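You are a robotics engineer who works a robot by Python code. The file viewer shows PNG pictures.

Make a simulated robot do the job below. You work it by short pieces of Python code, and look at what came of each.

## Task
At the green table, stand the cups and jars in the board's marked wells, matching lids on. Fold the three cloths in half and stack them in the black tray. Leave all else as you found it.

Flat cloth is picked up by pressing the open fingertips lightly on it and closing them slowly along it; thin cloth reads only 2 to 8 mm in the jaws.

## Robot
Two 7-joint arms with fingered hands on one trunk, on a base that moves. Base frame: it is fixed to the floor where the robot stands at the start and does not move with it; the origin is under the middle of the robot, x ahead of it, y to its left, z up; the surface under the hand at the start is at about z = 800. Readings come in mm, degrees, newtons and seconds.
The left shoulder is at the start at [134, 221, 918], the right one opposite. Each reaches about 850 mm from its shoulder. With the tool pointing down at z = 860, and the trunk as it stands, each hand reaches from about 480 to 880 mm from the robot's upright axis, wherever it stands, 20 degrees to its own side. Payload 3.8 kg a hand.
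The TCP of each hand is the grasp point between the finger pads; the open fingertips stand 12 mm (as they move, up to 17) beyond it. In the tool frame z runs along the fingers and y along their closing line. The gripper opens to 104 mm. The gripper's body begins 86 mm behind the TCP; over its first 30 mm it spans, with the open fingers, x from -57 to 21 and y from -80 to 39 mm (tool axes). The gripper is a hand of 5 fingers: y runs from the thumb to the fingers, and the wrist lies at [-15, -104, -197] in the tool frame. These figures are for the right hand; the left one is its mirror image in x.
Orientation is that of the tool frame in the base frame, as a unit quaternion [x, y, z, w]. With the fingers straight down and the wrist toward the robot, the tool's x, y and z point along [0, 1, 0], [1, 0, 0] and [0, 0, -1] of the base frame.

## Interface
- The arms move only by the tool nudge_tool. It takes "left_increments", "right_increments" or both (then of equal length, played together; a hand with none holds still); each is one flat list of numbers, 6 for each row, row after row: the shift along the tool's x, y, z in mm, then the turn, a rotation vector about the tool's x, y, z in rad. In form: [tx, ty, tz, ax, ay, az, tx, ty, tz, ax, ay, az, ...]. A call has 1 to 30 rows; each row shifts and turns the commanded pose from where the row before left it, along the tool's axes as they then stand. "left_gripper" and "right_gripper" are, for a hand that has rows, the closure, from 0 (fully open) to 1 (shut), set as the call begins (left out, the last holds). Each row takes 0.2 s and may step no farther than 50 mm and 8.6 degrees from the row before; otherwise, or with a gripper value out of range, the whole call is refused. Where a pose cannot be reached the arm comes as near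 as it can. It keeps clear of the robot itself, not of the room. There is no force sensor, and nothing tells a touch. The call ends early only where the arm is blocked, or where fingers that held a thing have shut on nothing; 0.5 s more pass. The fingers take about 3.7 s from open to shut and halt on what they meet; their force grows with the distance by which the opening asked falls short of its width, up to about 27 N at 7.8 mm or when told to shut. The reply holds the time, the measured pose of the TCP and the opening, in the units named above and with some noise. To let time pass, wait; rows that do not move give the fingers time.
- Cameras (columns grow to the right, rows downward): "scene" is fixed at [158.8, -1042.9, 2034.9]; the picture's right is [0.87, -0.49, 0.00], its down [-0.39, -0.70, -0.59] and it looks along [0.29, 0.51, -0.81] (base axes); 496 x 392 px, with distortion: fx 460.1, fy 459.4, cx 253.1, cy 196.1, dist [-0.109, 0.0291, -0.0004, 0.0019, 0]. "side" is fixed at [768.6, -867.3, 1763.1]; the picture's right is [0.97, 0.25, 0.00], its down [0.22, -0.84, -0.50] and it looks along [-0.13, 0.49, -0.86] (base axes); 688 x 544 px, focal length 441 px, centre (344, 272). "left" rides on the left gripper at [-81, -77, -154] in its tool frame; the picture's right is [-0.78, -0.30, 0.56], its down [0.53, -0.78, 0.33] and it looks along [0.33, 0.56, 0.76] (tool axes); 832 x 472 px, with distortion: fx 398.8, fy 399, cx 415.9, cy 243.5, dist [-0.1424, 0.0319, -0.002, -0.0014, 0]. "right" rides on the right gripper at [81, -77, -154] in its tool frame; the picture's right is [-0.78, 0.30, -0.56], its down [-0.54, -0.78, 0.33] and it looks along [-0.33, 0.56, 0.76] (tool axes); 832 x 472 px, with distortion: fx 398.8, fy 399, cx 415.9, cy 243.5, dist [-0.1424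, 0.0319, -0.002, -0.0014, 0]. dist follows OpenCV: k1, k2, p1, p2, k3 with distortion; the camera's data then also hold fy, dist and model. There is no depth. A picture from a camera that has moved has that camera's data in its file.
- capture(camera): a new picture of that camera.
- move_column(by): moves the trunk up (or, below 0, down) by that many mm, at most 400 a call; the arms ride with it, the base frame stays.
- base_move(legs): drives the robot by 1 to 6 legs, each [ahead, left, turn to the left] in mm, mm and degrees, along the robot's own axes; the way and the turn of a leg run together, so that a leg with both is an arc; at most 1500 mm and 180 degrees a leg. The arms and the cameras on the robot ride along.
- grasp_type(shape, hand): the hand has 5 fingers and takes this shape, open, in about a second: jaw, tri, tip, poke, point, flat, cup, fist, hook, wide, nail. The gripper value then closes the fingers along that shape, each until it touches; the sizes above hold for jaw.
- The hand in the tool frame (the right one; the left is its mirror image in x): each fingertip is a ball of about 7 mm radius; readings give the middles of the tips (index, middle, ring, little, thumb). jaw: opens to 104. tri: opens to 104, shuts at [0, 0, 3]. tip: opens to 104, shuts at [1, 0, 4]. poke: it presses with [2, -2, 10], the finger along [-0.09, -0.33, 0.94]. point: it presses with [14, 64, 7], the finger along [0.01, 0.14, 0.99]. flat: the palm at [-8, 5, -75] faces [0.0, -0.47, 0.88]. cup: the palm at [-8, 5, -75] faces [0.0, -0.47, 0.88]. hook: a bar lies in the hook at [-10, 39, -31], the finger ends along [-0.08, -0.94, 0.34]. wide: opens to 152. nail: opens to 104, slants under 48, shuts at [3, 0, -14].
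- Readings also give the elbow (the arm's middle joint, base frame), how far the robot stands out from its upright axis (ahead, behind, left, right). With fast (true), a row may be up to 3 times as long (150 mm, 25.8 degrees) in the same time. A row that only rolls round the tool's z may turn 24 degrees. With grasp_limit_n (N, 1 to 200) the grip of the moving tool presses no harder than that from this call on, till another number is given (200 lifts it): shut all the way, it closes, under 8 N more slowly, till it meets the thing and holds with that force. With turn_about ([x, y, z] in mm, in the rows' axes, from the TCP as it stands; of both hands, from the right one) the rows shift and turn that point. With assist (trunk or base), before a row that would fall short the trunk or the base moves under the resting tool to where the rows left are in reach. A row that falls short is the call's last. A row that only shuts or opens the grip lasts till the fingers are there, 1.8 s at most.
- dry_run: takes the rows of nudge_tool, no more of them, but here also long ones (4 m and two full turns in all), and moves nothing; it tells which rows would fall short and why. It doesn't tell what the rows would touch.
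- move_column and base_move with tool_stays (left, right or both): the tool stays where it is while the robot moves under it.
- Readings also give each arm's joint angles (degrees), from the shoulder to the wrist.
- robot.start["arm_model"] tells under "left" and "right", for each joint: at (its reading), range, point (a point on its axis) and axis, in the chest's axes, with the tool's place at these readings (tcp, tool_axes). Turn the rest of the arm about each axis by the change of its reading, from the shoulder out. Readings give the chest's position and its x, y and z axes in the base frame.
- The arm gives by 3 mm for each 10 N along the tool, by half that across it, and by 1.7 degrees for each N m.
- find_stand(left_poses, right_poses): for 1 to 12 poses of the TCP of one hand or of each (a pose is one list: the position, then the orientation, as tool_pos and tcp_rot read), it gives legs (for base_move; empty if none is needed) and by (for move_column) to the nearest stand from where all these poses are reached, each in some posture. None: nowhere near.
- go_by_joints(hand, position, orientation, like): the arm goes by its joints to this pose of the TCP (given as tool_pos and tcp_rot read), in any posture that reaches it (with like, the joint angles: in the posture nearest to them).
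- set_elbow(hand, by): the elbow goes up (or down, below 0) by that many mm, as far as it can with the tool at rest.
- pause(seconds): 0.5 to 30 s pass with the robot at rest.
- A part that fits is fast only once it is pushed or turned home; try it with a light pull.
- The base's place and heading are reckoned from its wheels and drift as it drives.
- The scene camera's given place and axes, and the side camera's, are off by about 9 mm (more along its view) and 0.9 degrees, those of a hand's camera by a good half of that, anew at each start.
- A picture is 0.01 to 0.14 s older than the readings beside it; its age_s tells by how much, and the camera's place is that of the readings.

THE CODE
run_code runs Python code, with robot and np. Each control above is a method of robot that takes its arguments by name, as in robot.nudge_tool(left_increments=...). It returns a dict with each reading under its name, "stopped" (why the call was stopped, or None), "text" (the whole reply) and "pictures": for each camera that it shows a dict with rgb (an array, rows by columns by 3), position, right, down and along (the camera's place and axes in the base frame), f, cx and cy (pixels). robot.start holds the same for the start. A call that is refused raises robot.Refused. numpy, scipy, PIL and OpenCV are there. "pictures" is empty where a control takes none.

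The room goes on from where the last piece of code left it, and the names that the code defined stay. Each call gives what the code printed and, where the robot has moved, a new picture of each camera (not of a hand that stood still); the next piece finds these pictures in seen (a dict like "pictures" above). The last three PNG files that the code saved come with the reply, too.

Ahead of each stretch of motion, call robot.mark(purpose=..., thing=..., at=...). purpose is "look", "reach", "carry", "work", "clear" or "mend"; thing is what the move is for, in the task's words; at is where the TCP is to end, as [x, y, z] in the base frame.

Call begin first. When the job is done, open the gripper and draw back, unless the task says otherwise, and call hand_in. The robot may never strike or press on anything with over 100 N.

Request:
begin()

```text
The code runs in /workdir/runs/start0.
clock: 0.0
left_tool_pos: [561.0, 113.7, 936.6]
left_tcp_rot: [0.704, 0.71, -0.004, 0.0]
left_width: 103.7
left_shape: jaw
left_fingertips: [[-6.9, 57.4, 2.9], [11.5, 59.3, 3.6], [28.8, 60.0, -0.3], [42.8, 56.7, -18.1], [0.4, -59.5, 2.0]]
left_joint angles: [137.7, 45.5, -76.1, 111.3, 81.1, -96.6, 64.6]
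left_elbow: [341.0, 409.0, 1006.9]
right_tool_pos: [412.4, -285.8, 1024.8]
right_tcp_rot: [0.708, 0.706, 0.002, 0.002]
right_width: 103.7
right_shape: jaw
right_fingertips: [[5.7, 58.1, 3.3], [-10.3, 59.2, 4.3], [-28.3, 58.9, 0.4], [-42.9, 56.9, -19.9], [0.4, -59.2, 1.9]]
right_joint angles: [55.7, 115.1, 23.2, 121.1, 118.4, -88.8, 37.8]
right_elbow: [91.0, -480.1, 1049.0]
trunk travel left (down, up): [-36.0, 420.0]
robot x, y, heading: [-0.0, 0.3, -0.1]
stands out: [640.0, 320.0, 480.0, 560.0]
chest position: [98.2, 0.1, 935.7]
chest axes: [[0.8973, 0.0001, -0.4415], [0.0, 1.0, 0.0], [0.4415, 0.0, 0.8973]]
at 0 s; pictures: scene, right, left, side
```

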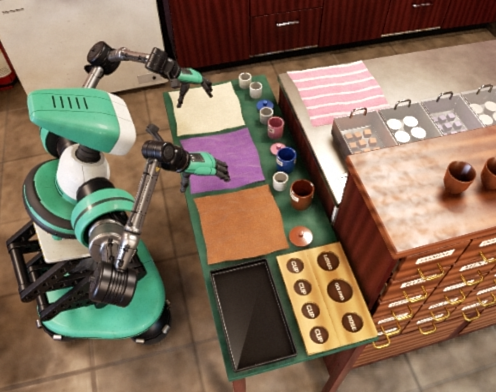

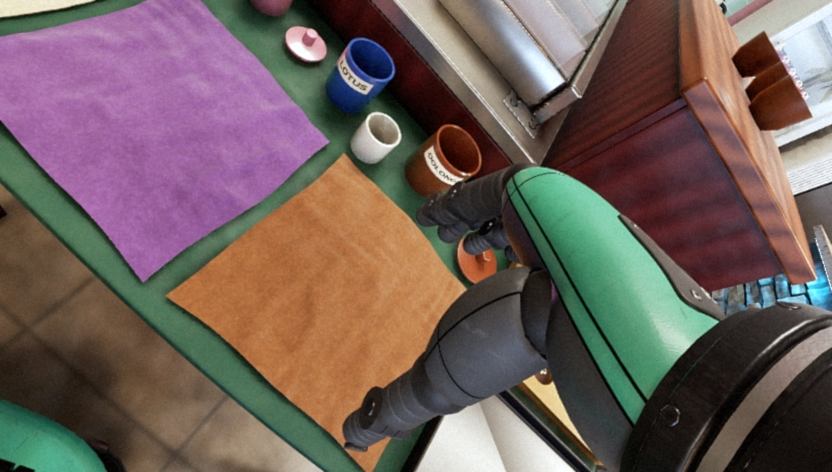

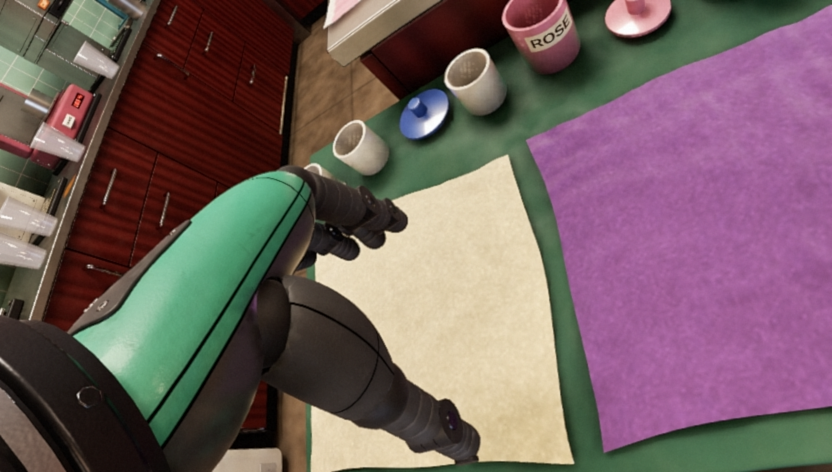

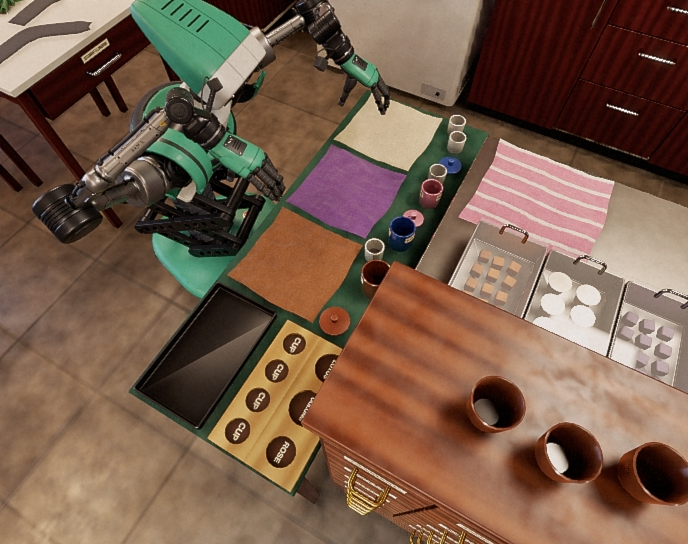

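```python
import cv2, json, os
from PIL import Image
from scipy.spatial.transform import Rotation as Rot
S=robot.start
print(S.keys())
for k,v in S['pictures'].items():
    print(k,{a:(b if a!='rgb' else b.shape) for a,b in v.items()})
print(json.dumps(S['arm_model'],default=str))
def crop(rgb,x0,y0,x1,y1,s,name,grid=0):
    im=cv2.resize(rgb[y0:y1,x0:x1],None,fx=s,fy=s,interpolation=cv2.INTER_CUBIC)
    im=np.ascontiguousarray(im)
    if grid:
        for x in range((x0//grid+1)*grid,x1,grid):
            X=int((x-x0+0.5)*s); cv2.line(im,(X,0),(X,8),(255,255,0),1); cv2.putText(im,str(x),(X-10,20),cv2.FONT_HERSHEY_SIMPLEX,0.35,(255,255,0),1)
        for y in range((y0//grid+1)*grid,y1,grid):
            Y=int((y-y0+0.5)*s); cv2.line(im,(0,Y),(8,Y),(255,255,0),1); cv2.putText(im,str(y),(10,Y+4),cv2.FONT_HERSHEY_SIMPLEX,0.35,(255,255,0),1)
    Image.fromarray(im).save(name)
P0=S['pictures']
crop(P0['scene']['rgb'],150,60,400,392,4,'a.png',20)
crop(P0['side']['rgb'],120,80,500,510,3,'b.png',20)
```

```text
dict_keys(['stopped', 'text', 'clock', 'left_tool_pos', 'left_tcp_rot', 'left_width', 'left_shape', 'left_fingertips', 'left_joint angles', 'left_elbow', 'right_tool_pos', 'right_tcp_rot', 'right_width', 'right_shape', 'right_fingertips', 'right_joint angles', 'right_elbow', 'trunk travel left (down, up)', 'robot x, y, heading', 'stands out', 'chest position', 'chest axes', 'pictures', 'arm_model'])
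scene {'position': array([  158.8, -1042.9,  2034.9]), 'right': array([ 0.873 , -0.4877,  0.    ]), 'down': array([-0.3939, -0.705 , -0.5897]), 'along': array([ 0.2876,  0.5148, -0.8076]), 'f': 460.1, 'cx': 253.1, 'cy': 196.1, 'fy': 459.4, 'dist': array([-0.109 ,  0.0291, -0.0004,  0.0019,  0.    ]), 'model': 'radial', 'age_s': 0.024, 'rgb': (392, 496, 3)}
right {'position': array([ 334.1, -204.8, 1178.6]), 'right': array([ 0.2879, -0.7774,  0.5592]), 'down': array([-0.7762, -0.5314, -0.3392]), 'along': array([ 0.5609, -0.3363, -0.7565]), 'f': 398.8, 'cx': 415.9, 'cy': 243.5, 'fy': 399.0, 'dist': array([-0.1424,  0.0319, -0.002 , -0.0014,  0.    ]), 'model': 'radial', 'age_s': 0.041, 'rgb': (472, 832, 3)}
left {'position': array([ 485.9,   31.8, 1092.8]), 'right': array([-0.2913, -0.7811, -0.5523]), 'down': array([-0.7826,  0.5267, -0.332 ]), 'along': array([ 0.5501,  0.3355, -0.7647]), 'f': 398.8, 'cx': 415.9, 'cy': 243.5, 'fy': 399.0, 'dist': array([-0.1424,  0.0319, -0.002 , -0.0014,  0.    ]), 'model': 'radial', 'age_s': 0.052, 'rgb': (472, 832, 3)}
side {'position': array([ 768.6, -867.3, 1763.1]), 'right': array([0.967 , 0.2549, 0.    ]), 'down': array([ 0.2205, -0.8365, -0.5017]), 'along': array([-0.1279,  0.4851, -0.865 ]), 'f': 440.8, 'cx': 344.0, 'cy': 272.0, 'age_s': 0.033, 'rgb': (544, 688, 3)}
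{"left": {"at": [137.68, 45.51, -76.13, 111.33, 81.06, -96.58, 64.62], "range": [[-66.0, 170.0], [-23.0, 147.0], [-147.0, 147.0], [2.0, 144.0], [-164.0, 164.0], [-115.0, 115.0], [-172.0, 172.0]], "point": [[39.6, 152.1, 0.1], [39.6, 221.1, 0.1], [80.9, 283.6, 45.5], [185.8, 409.3, 171.4], [212.2, 327.9, 239.0], [233.9, 128.7, 336.9], [282.9, 128.8, 311.9]], "axis": [[0.0, -1.0, 0.0], [-0.7396, 0.0, 0.673], [-0.4716, -0.7134, -0.5183], [0.8332, -0.168, -0.5269], [-0.0975, 0.8932, -0.439], [-0.4083, -0.4382, -0.8008], [-0.8905, -0.0018, 0.455]], "slides": [false, false, false, false, false, false, false], "tcp": [414.2, 113.8, 205.3], "tool_axes": [[-0.0064, 0.9999, -0.0086], [0.8993, 0.0095, 0.4373], [0.4373, -0.0049, -0.8993]]}, "right": {"at": [55.73, 115.14, 23.18, 121.11, 118.44, -88.76, 37.82], "range": [[-66.0, 170.0], [-23.0, 147.0], [-147.0, 147.0], [2.0, 144.0], [-164.0, 164.0], [-115.0, 115.0], [-172.0, 172.0]], "point": [[39.6, -152.0, 0.1], [39.6, -221.1, 0.1], [8.8, -300.4, 21.1], [-56.4, -480.5, 98.4], [-22.8, -436.7, 192.4], [60.2, -300.4, 348.3], [109.5, -300.6, 323.8]], "axis": [[0.0, -1.0, 0.0], [-0.5628, 0.0, -0.8266], [-0.3512, -0.9053, 0.2391], [-0.9094, 0.3906, 0.1429], [0.3722, 0.611, 0.6987], [0.2699, -0.7915, 0.5484], [0.8959, -0.0023, -0.4442]], "slides": [false, false, false, false, false, false, false], "tcp": [242.0, -285.9, 218.8], "tool_axes": [[0.0031, 1.0, 0.0012], [0.8939, -0.0033, 0.4482], [0.4482, -0.0003, -0.8939]]}}
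at 0 s; pictures: a.png, b.png
```

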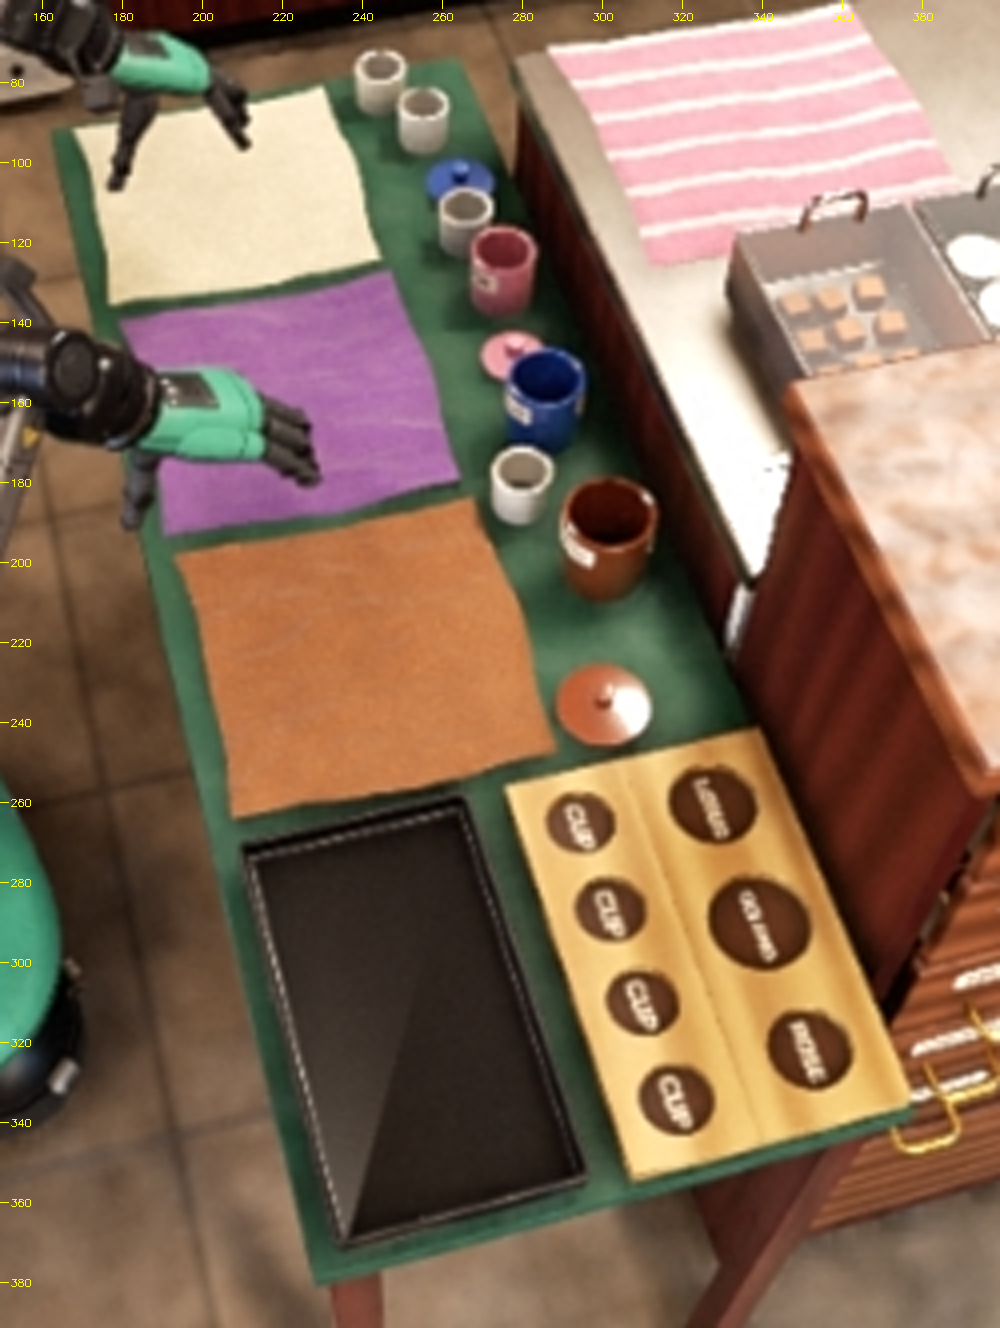

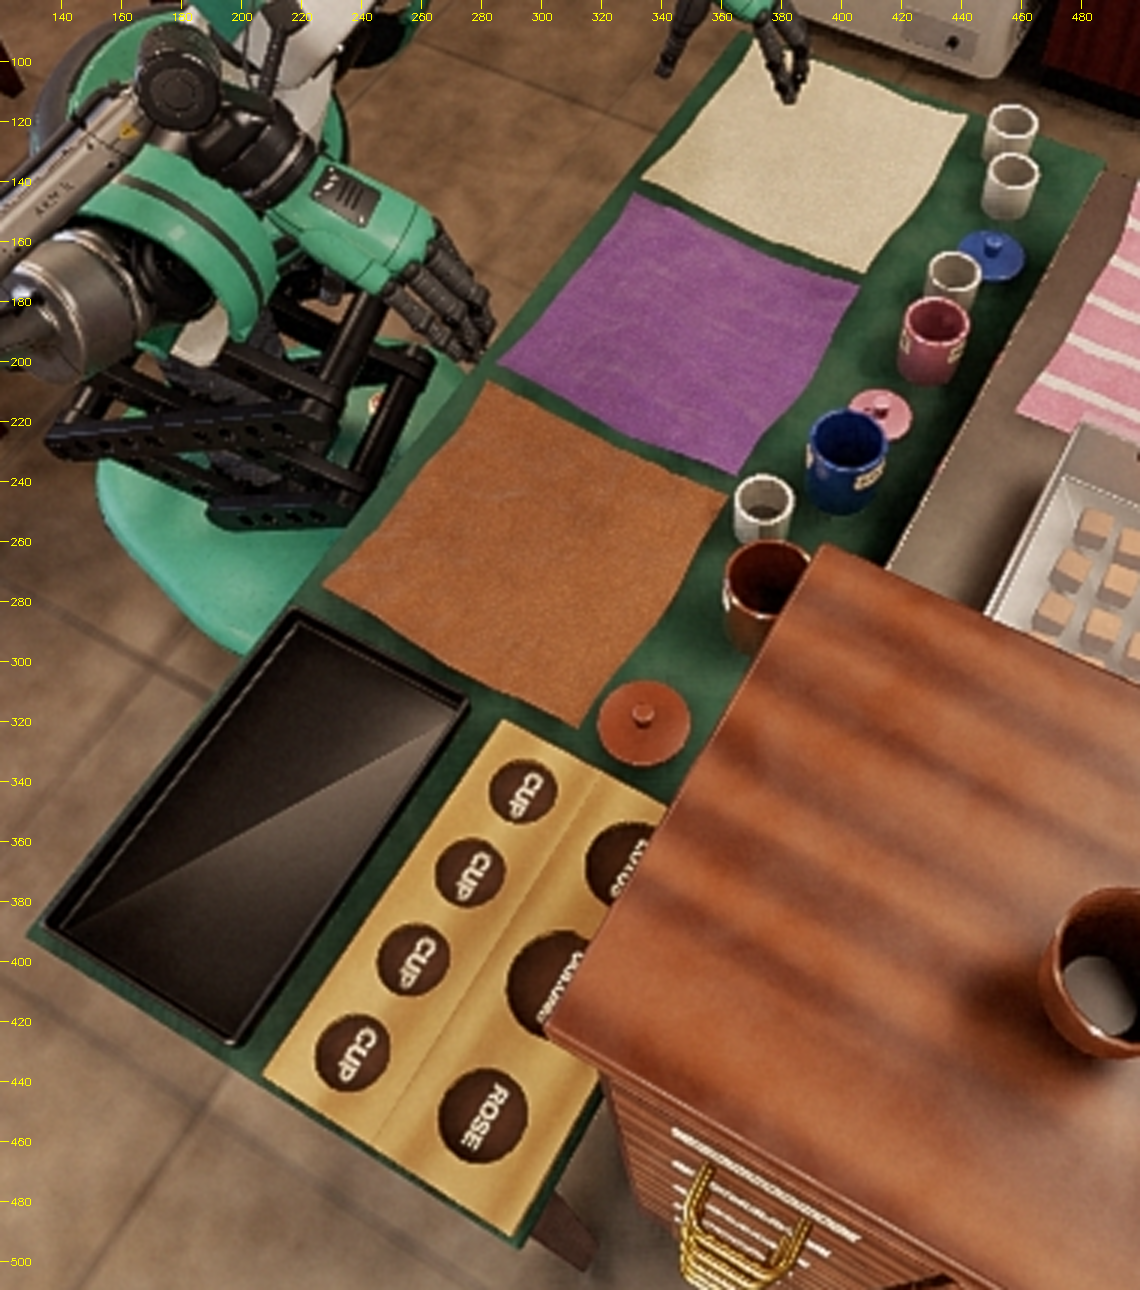

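```python
def cap(cam,n=4):
    ims=[];ps=[]
    for i in range(n):
        r=robot.capture(camera=cam); p=r['pictures'][cam]; ims.append(p['rgb'].astype(np.float32)); ps.append(p)
    q=dict(ps[-1]); q['rgb']=np.clip(np.mean(ims,0)+0.5,0,255).astype(np.uint8)
    for k in ['position','right','down','along']:
        q[k]=np.mean([p[k] for p in ps],0)
    return q
def camR(c):
    R=np.stack([c['right'],c['down'],c['along']],1).astype(float)
    U,_,V=np.linalg.svd(R); return U@V
def Kd(c):
    K=np.array([[c['f'],0,c['cx']],[0,c.get('fy',c['f']),c['cy']],[0,0,1.]])
    d=np.array(c.get('dist',np.zeros(5)),float); return K,d
def proj(c,X):
    X=np.atleast_2d(np.array(X,float)); R=camR(c); Y=(X-c['position'])@R
    K,d=Kd(c); x=Y[:,0]/Y[:,2]; y=Y[:,1]/Y[:,2]; r2=x*x+y*y
    k=1+d[0]*r2+d[1]*r2**2+d[4]*r2**3
    xd=x*k+2*d[2]*x*y+d[3]*(r2+2*x*x); yd=y*k+d[2]*(r2+2*y*y)+2*d[3]*x*y
    return np.stack([K[0,0]*xd+K[0,2],K[1,1]*yd+K[1,2]],1)
def ray(c,uv):
    K,d=Kd(c); uv=np.atleast_2d(np.array(uv,float))
    n=cv2.undistortPointsIter(uv.reshape(-1,1,2),K,d,None,None,(cv2.TERM_CRITERIA_COUNT|cv2.TERM_CRITERIA_EPS,100,1e-9)).reshape(-1,2)
    v=np.c_[n,np.ones(len(n))]@camR(c).T
    return v/np.linalg.norm(v,axis=1,keepdims=True)
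def onz(c,uv,z):
    v=ray(c,uv); t=(z-c['position'][2])/v[:,2]; return c['position']+v*t[:,None]
def tri(obs):
    A=np.zeros((3,3));b=np.zeros(3)
    for c,uv in obs:
        v=ray(c,uv)[0]; M=np.eye(3)-np.outer(v,v); A+=M;b+=M@c['position']
    X=np.linalg.solve(A,b); return X,[np.round(proj(c,X)[0]-uv,1) for c,uv in obs]
np.set_printoptions(precision=1,suppress=True,linewidth=160)
C0={k:cap(k,8) for k in ['scene','side','left','right']}
r=robot.capture(camera='scene'); print(r['clock'])
crop(C0['right']['rgb'],0,0,560,472,2.5,'a.png',20)
crop(C0['left']['rgb'],280,0,832,472,2.5,'b.png',20)
```

```text
Traceback (most recent call last):
  File "code2", line 36, in <module>
    r=robot.capture(camera='scene'); print(r['clock'])
                                           ~^^^^^^^^^
KeyError: 'clock'
at 0 s; pictures: none, as the robot has not moved
```

```python
print(r.keys(), r['text'])
crop(C0['right']['rgb'],0,0,560,472,2.5,'a.png',20)
crop(C0['left']['rgb'],280,0,832,472,2.5,'b.png',20)
```

```text
dict_keys(['stopped', 'text', 'taken', 'pictures']) taken
at 0 s; pictures: a.png, b.png
```

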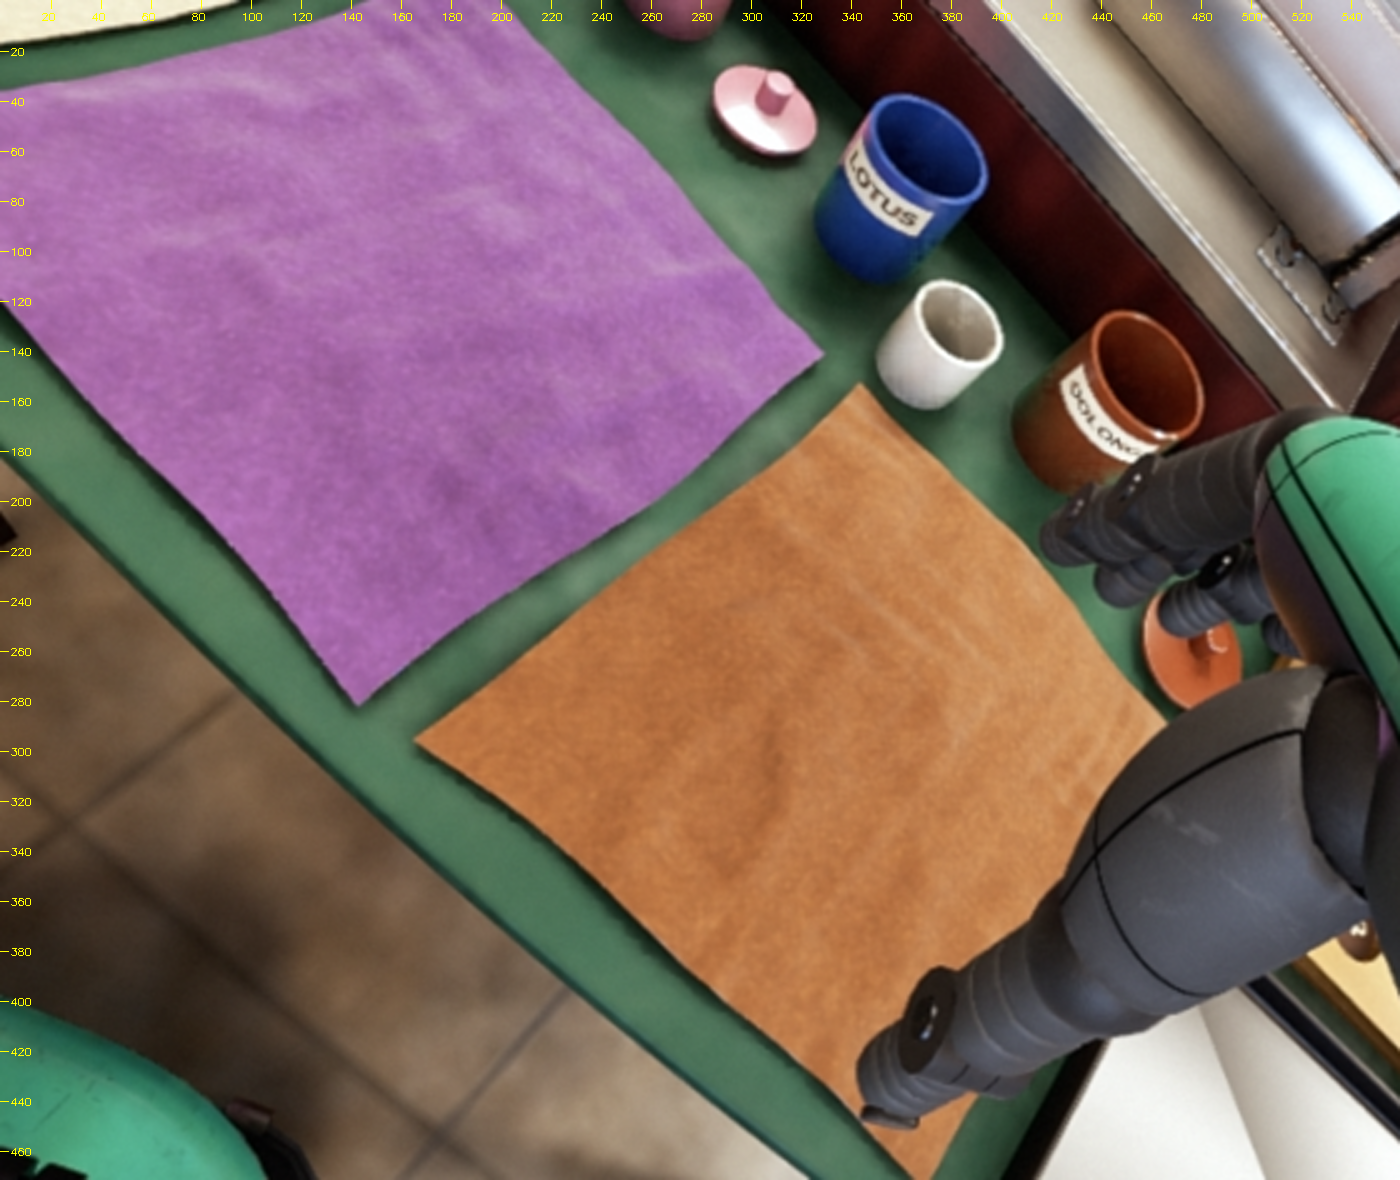

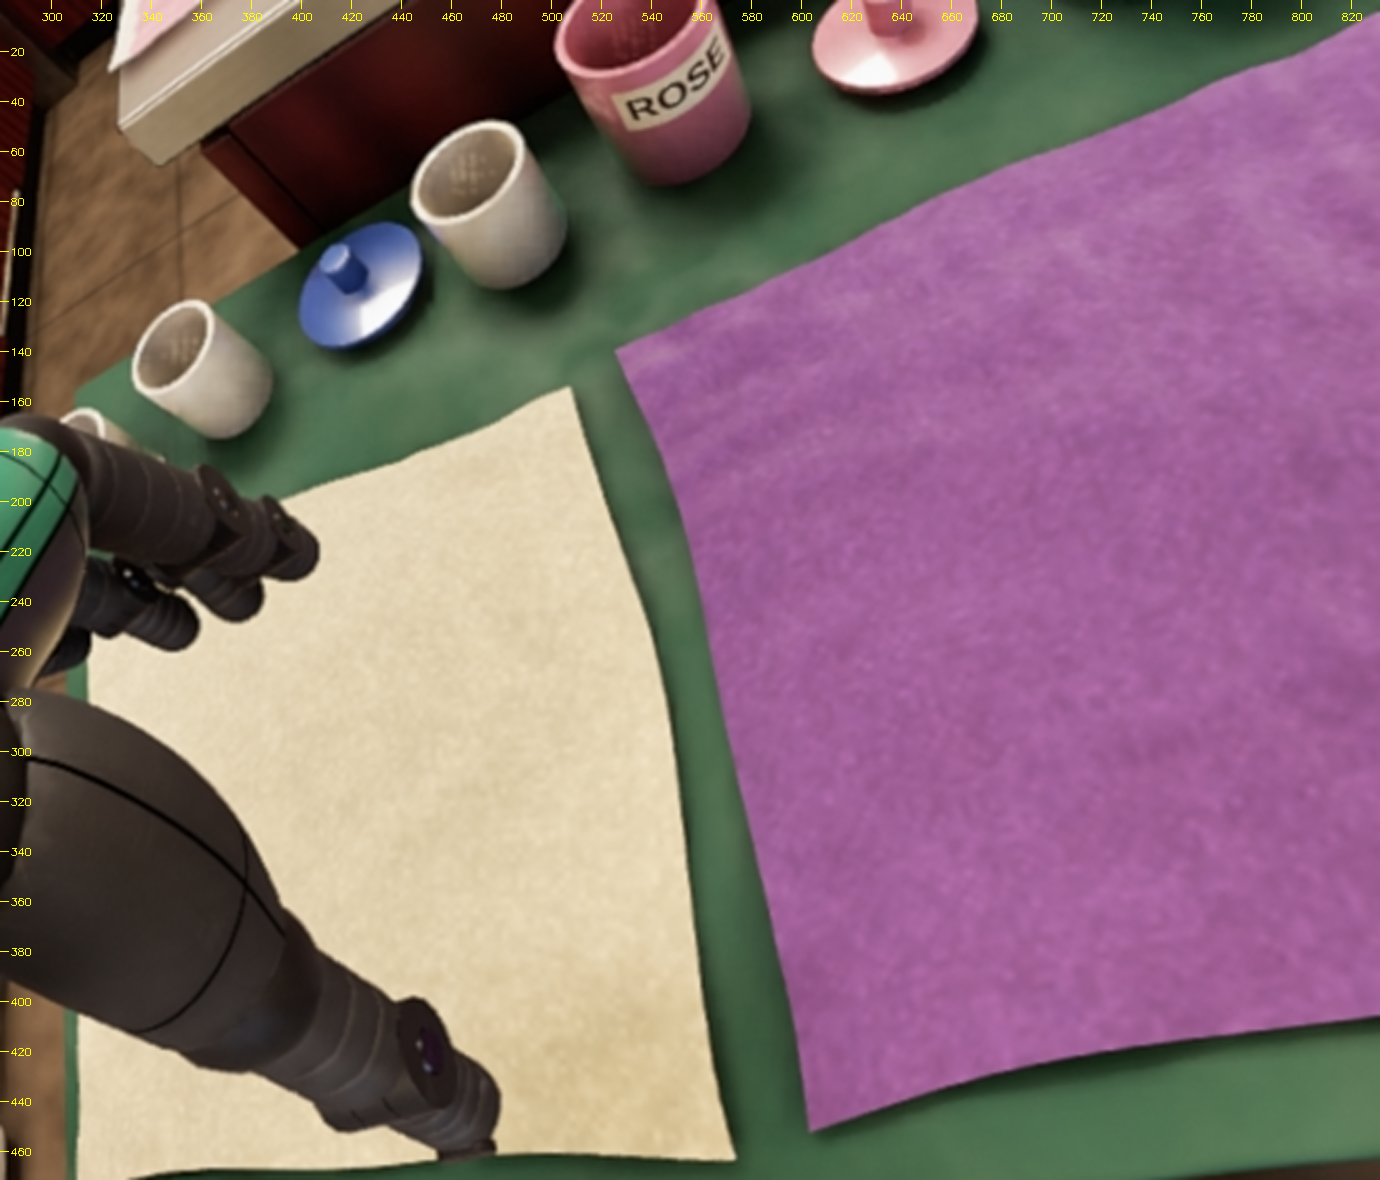

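```python
crop(C0['scene']['rgb'],155,65,335,255,7,'a.png',10)
crop(C0['side']['rgb'],270,85,495,300,6,'b.png',10)
crop(C0['scene']['rgb'],195,215,390,390,7,'c.png',10)
```

```text
at 0 s; pictures: a.png, b.png, c.png
```

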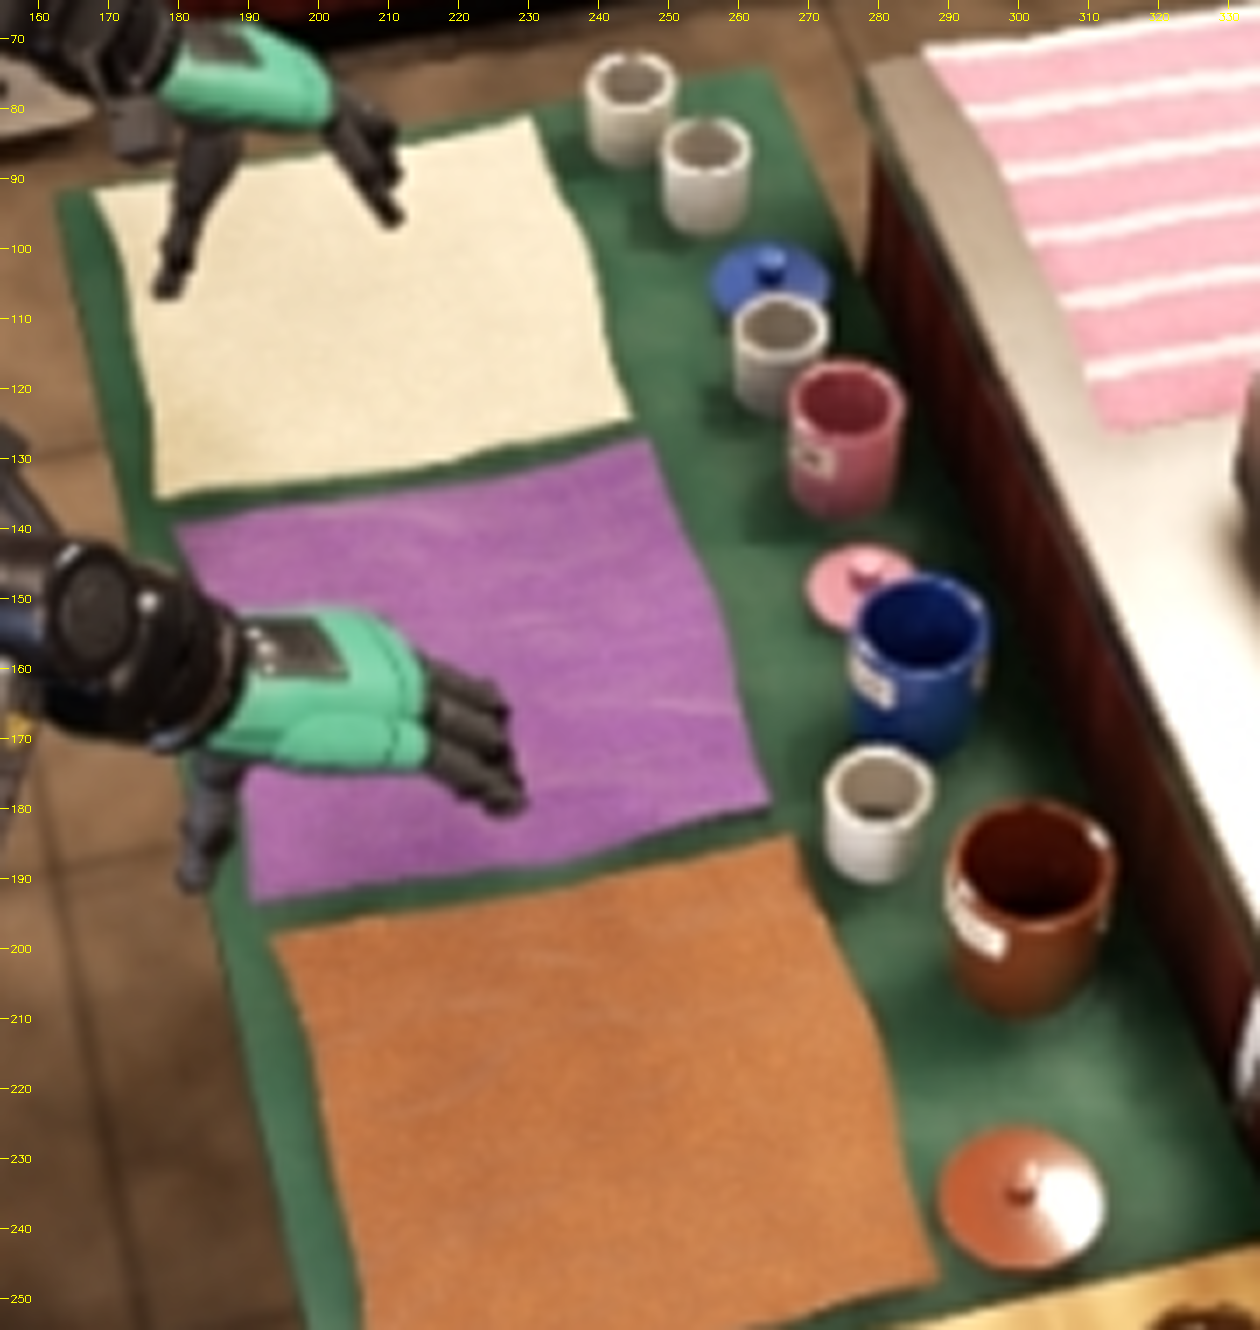

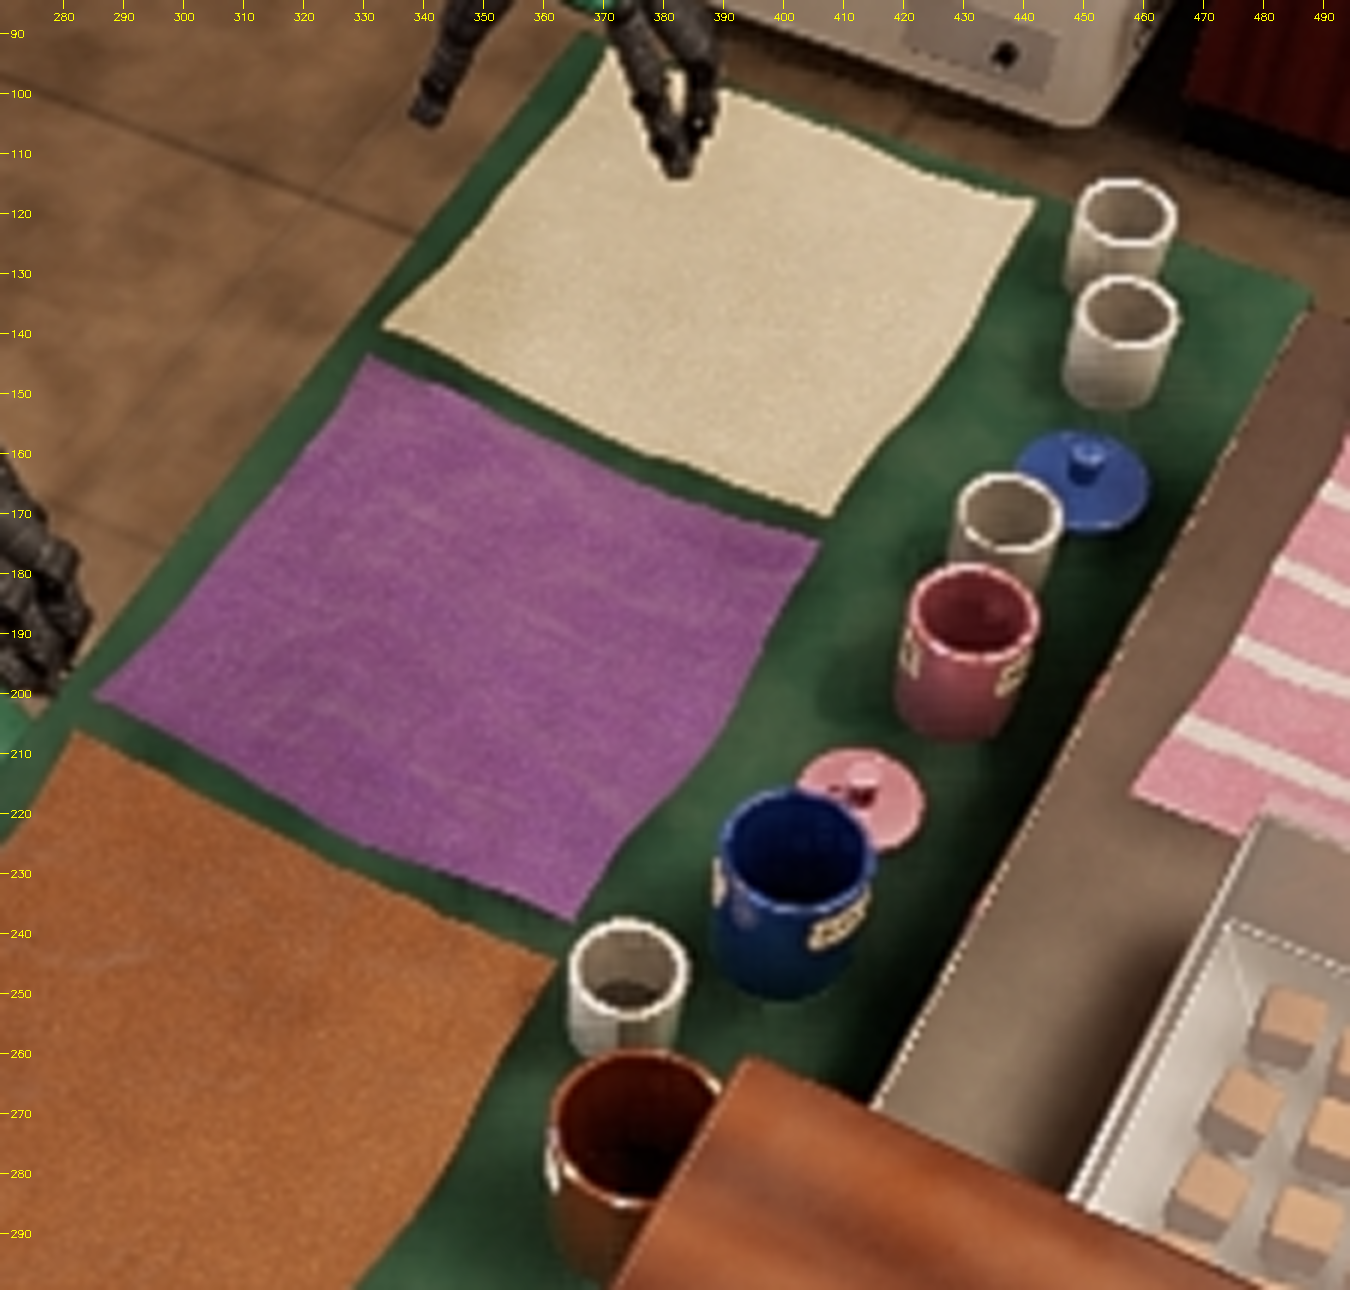

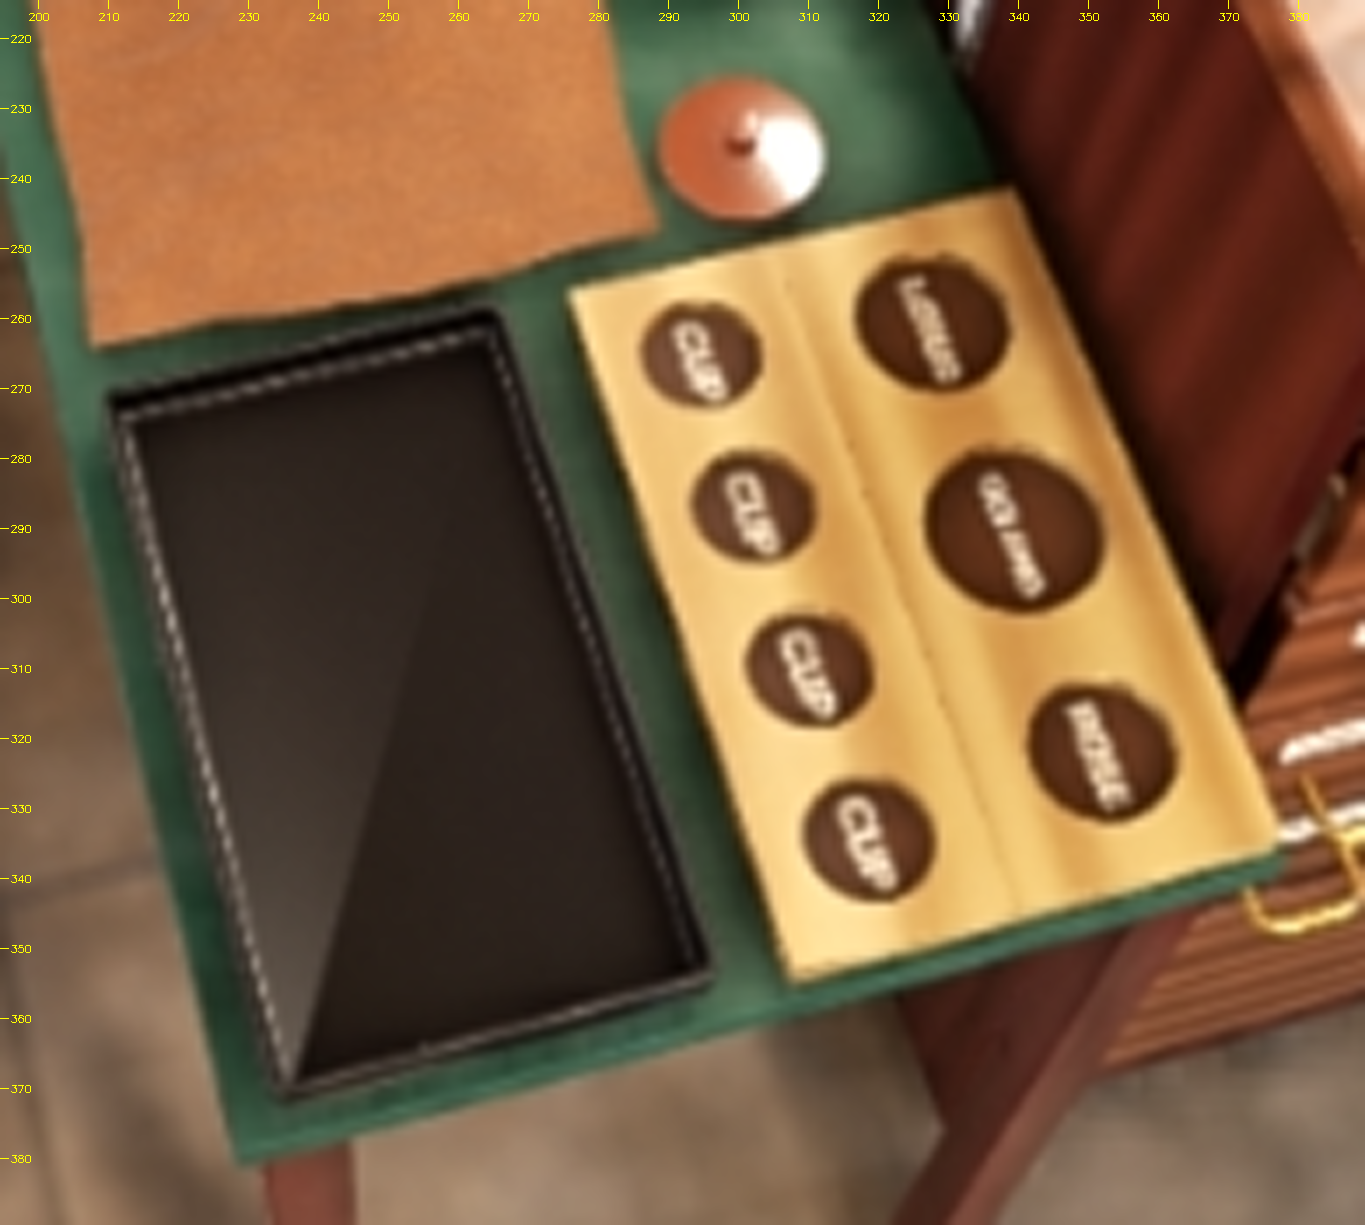

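```python
crop(C0['side']['rgb'],120,260,370,505,5.5,'a.png',10)
crop(C0['right']['rgb'],270,10,520,300,5,'b.png',10)
crop(C0['left']['rgb'],290,0,690,190,4,'c.png',10)
```

```text
at 0 s; pictures: a.png, b.png, c.png
```

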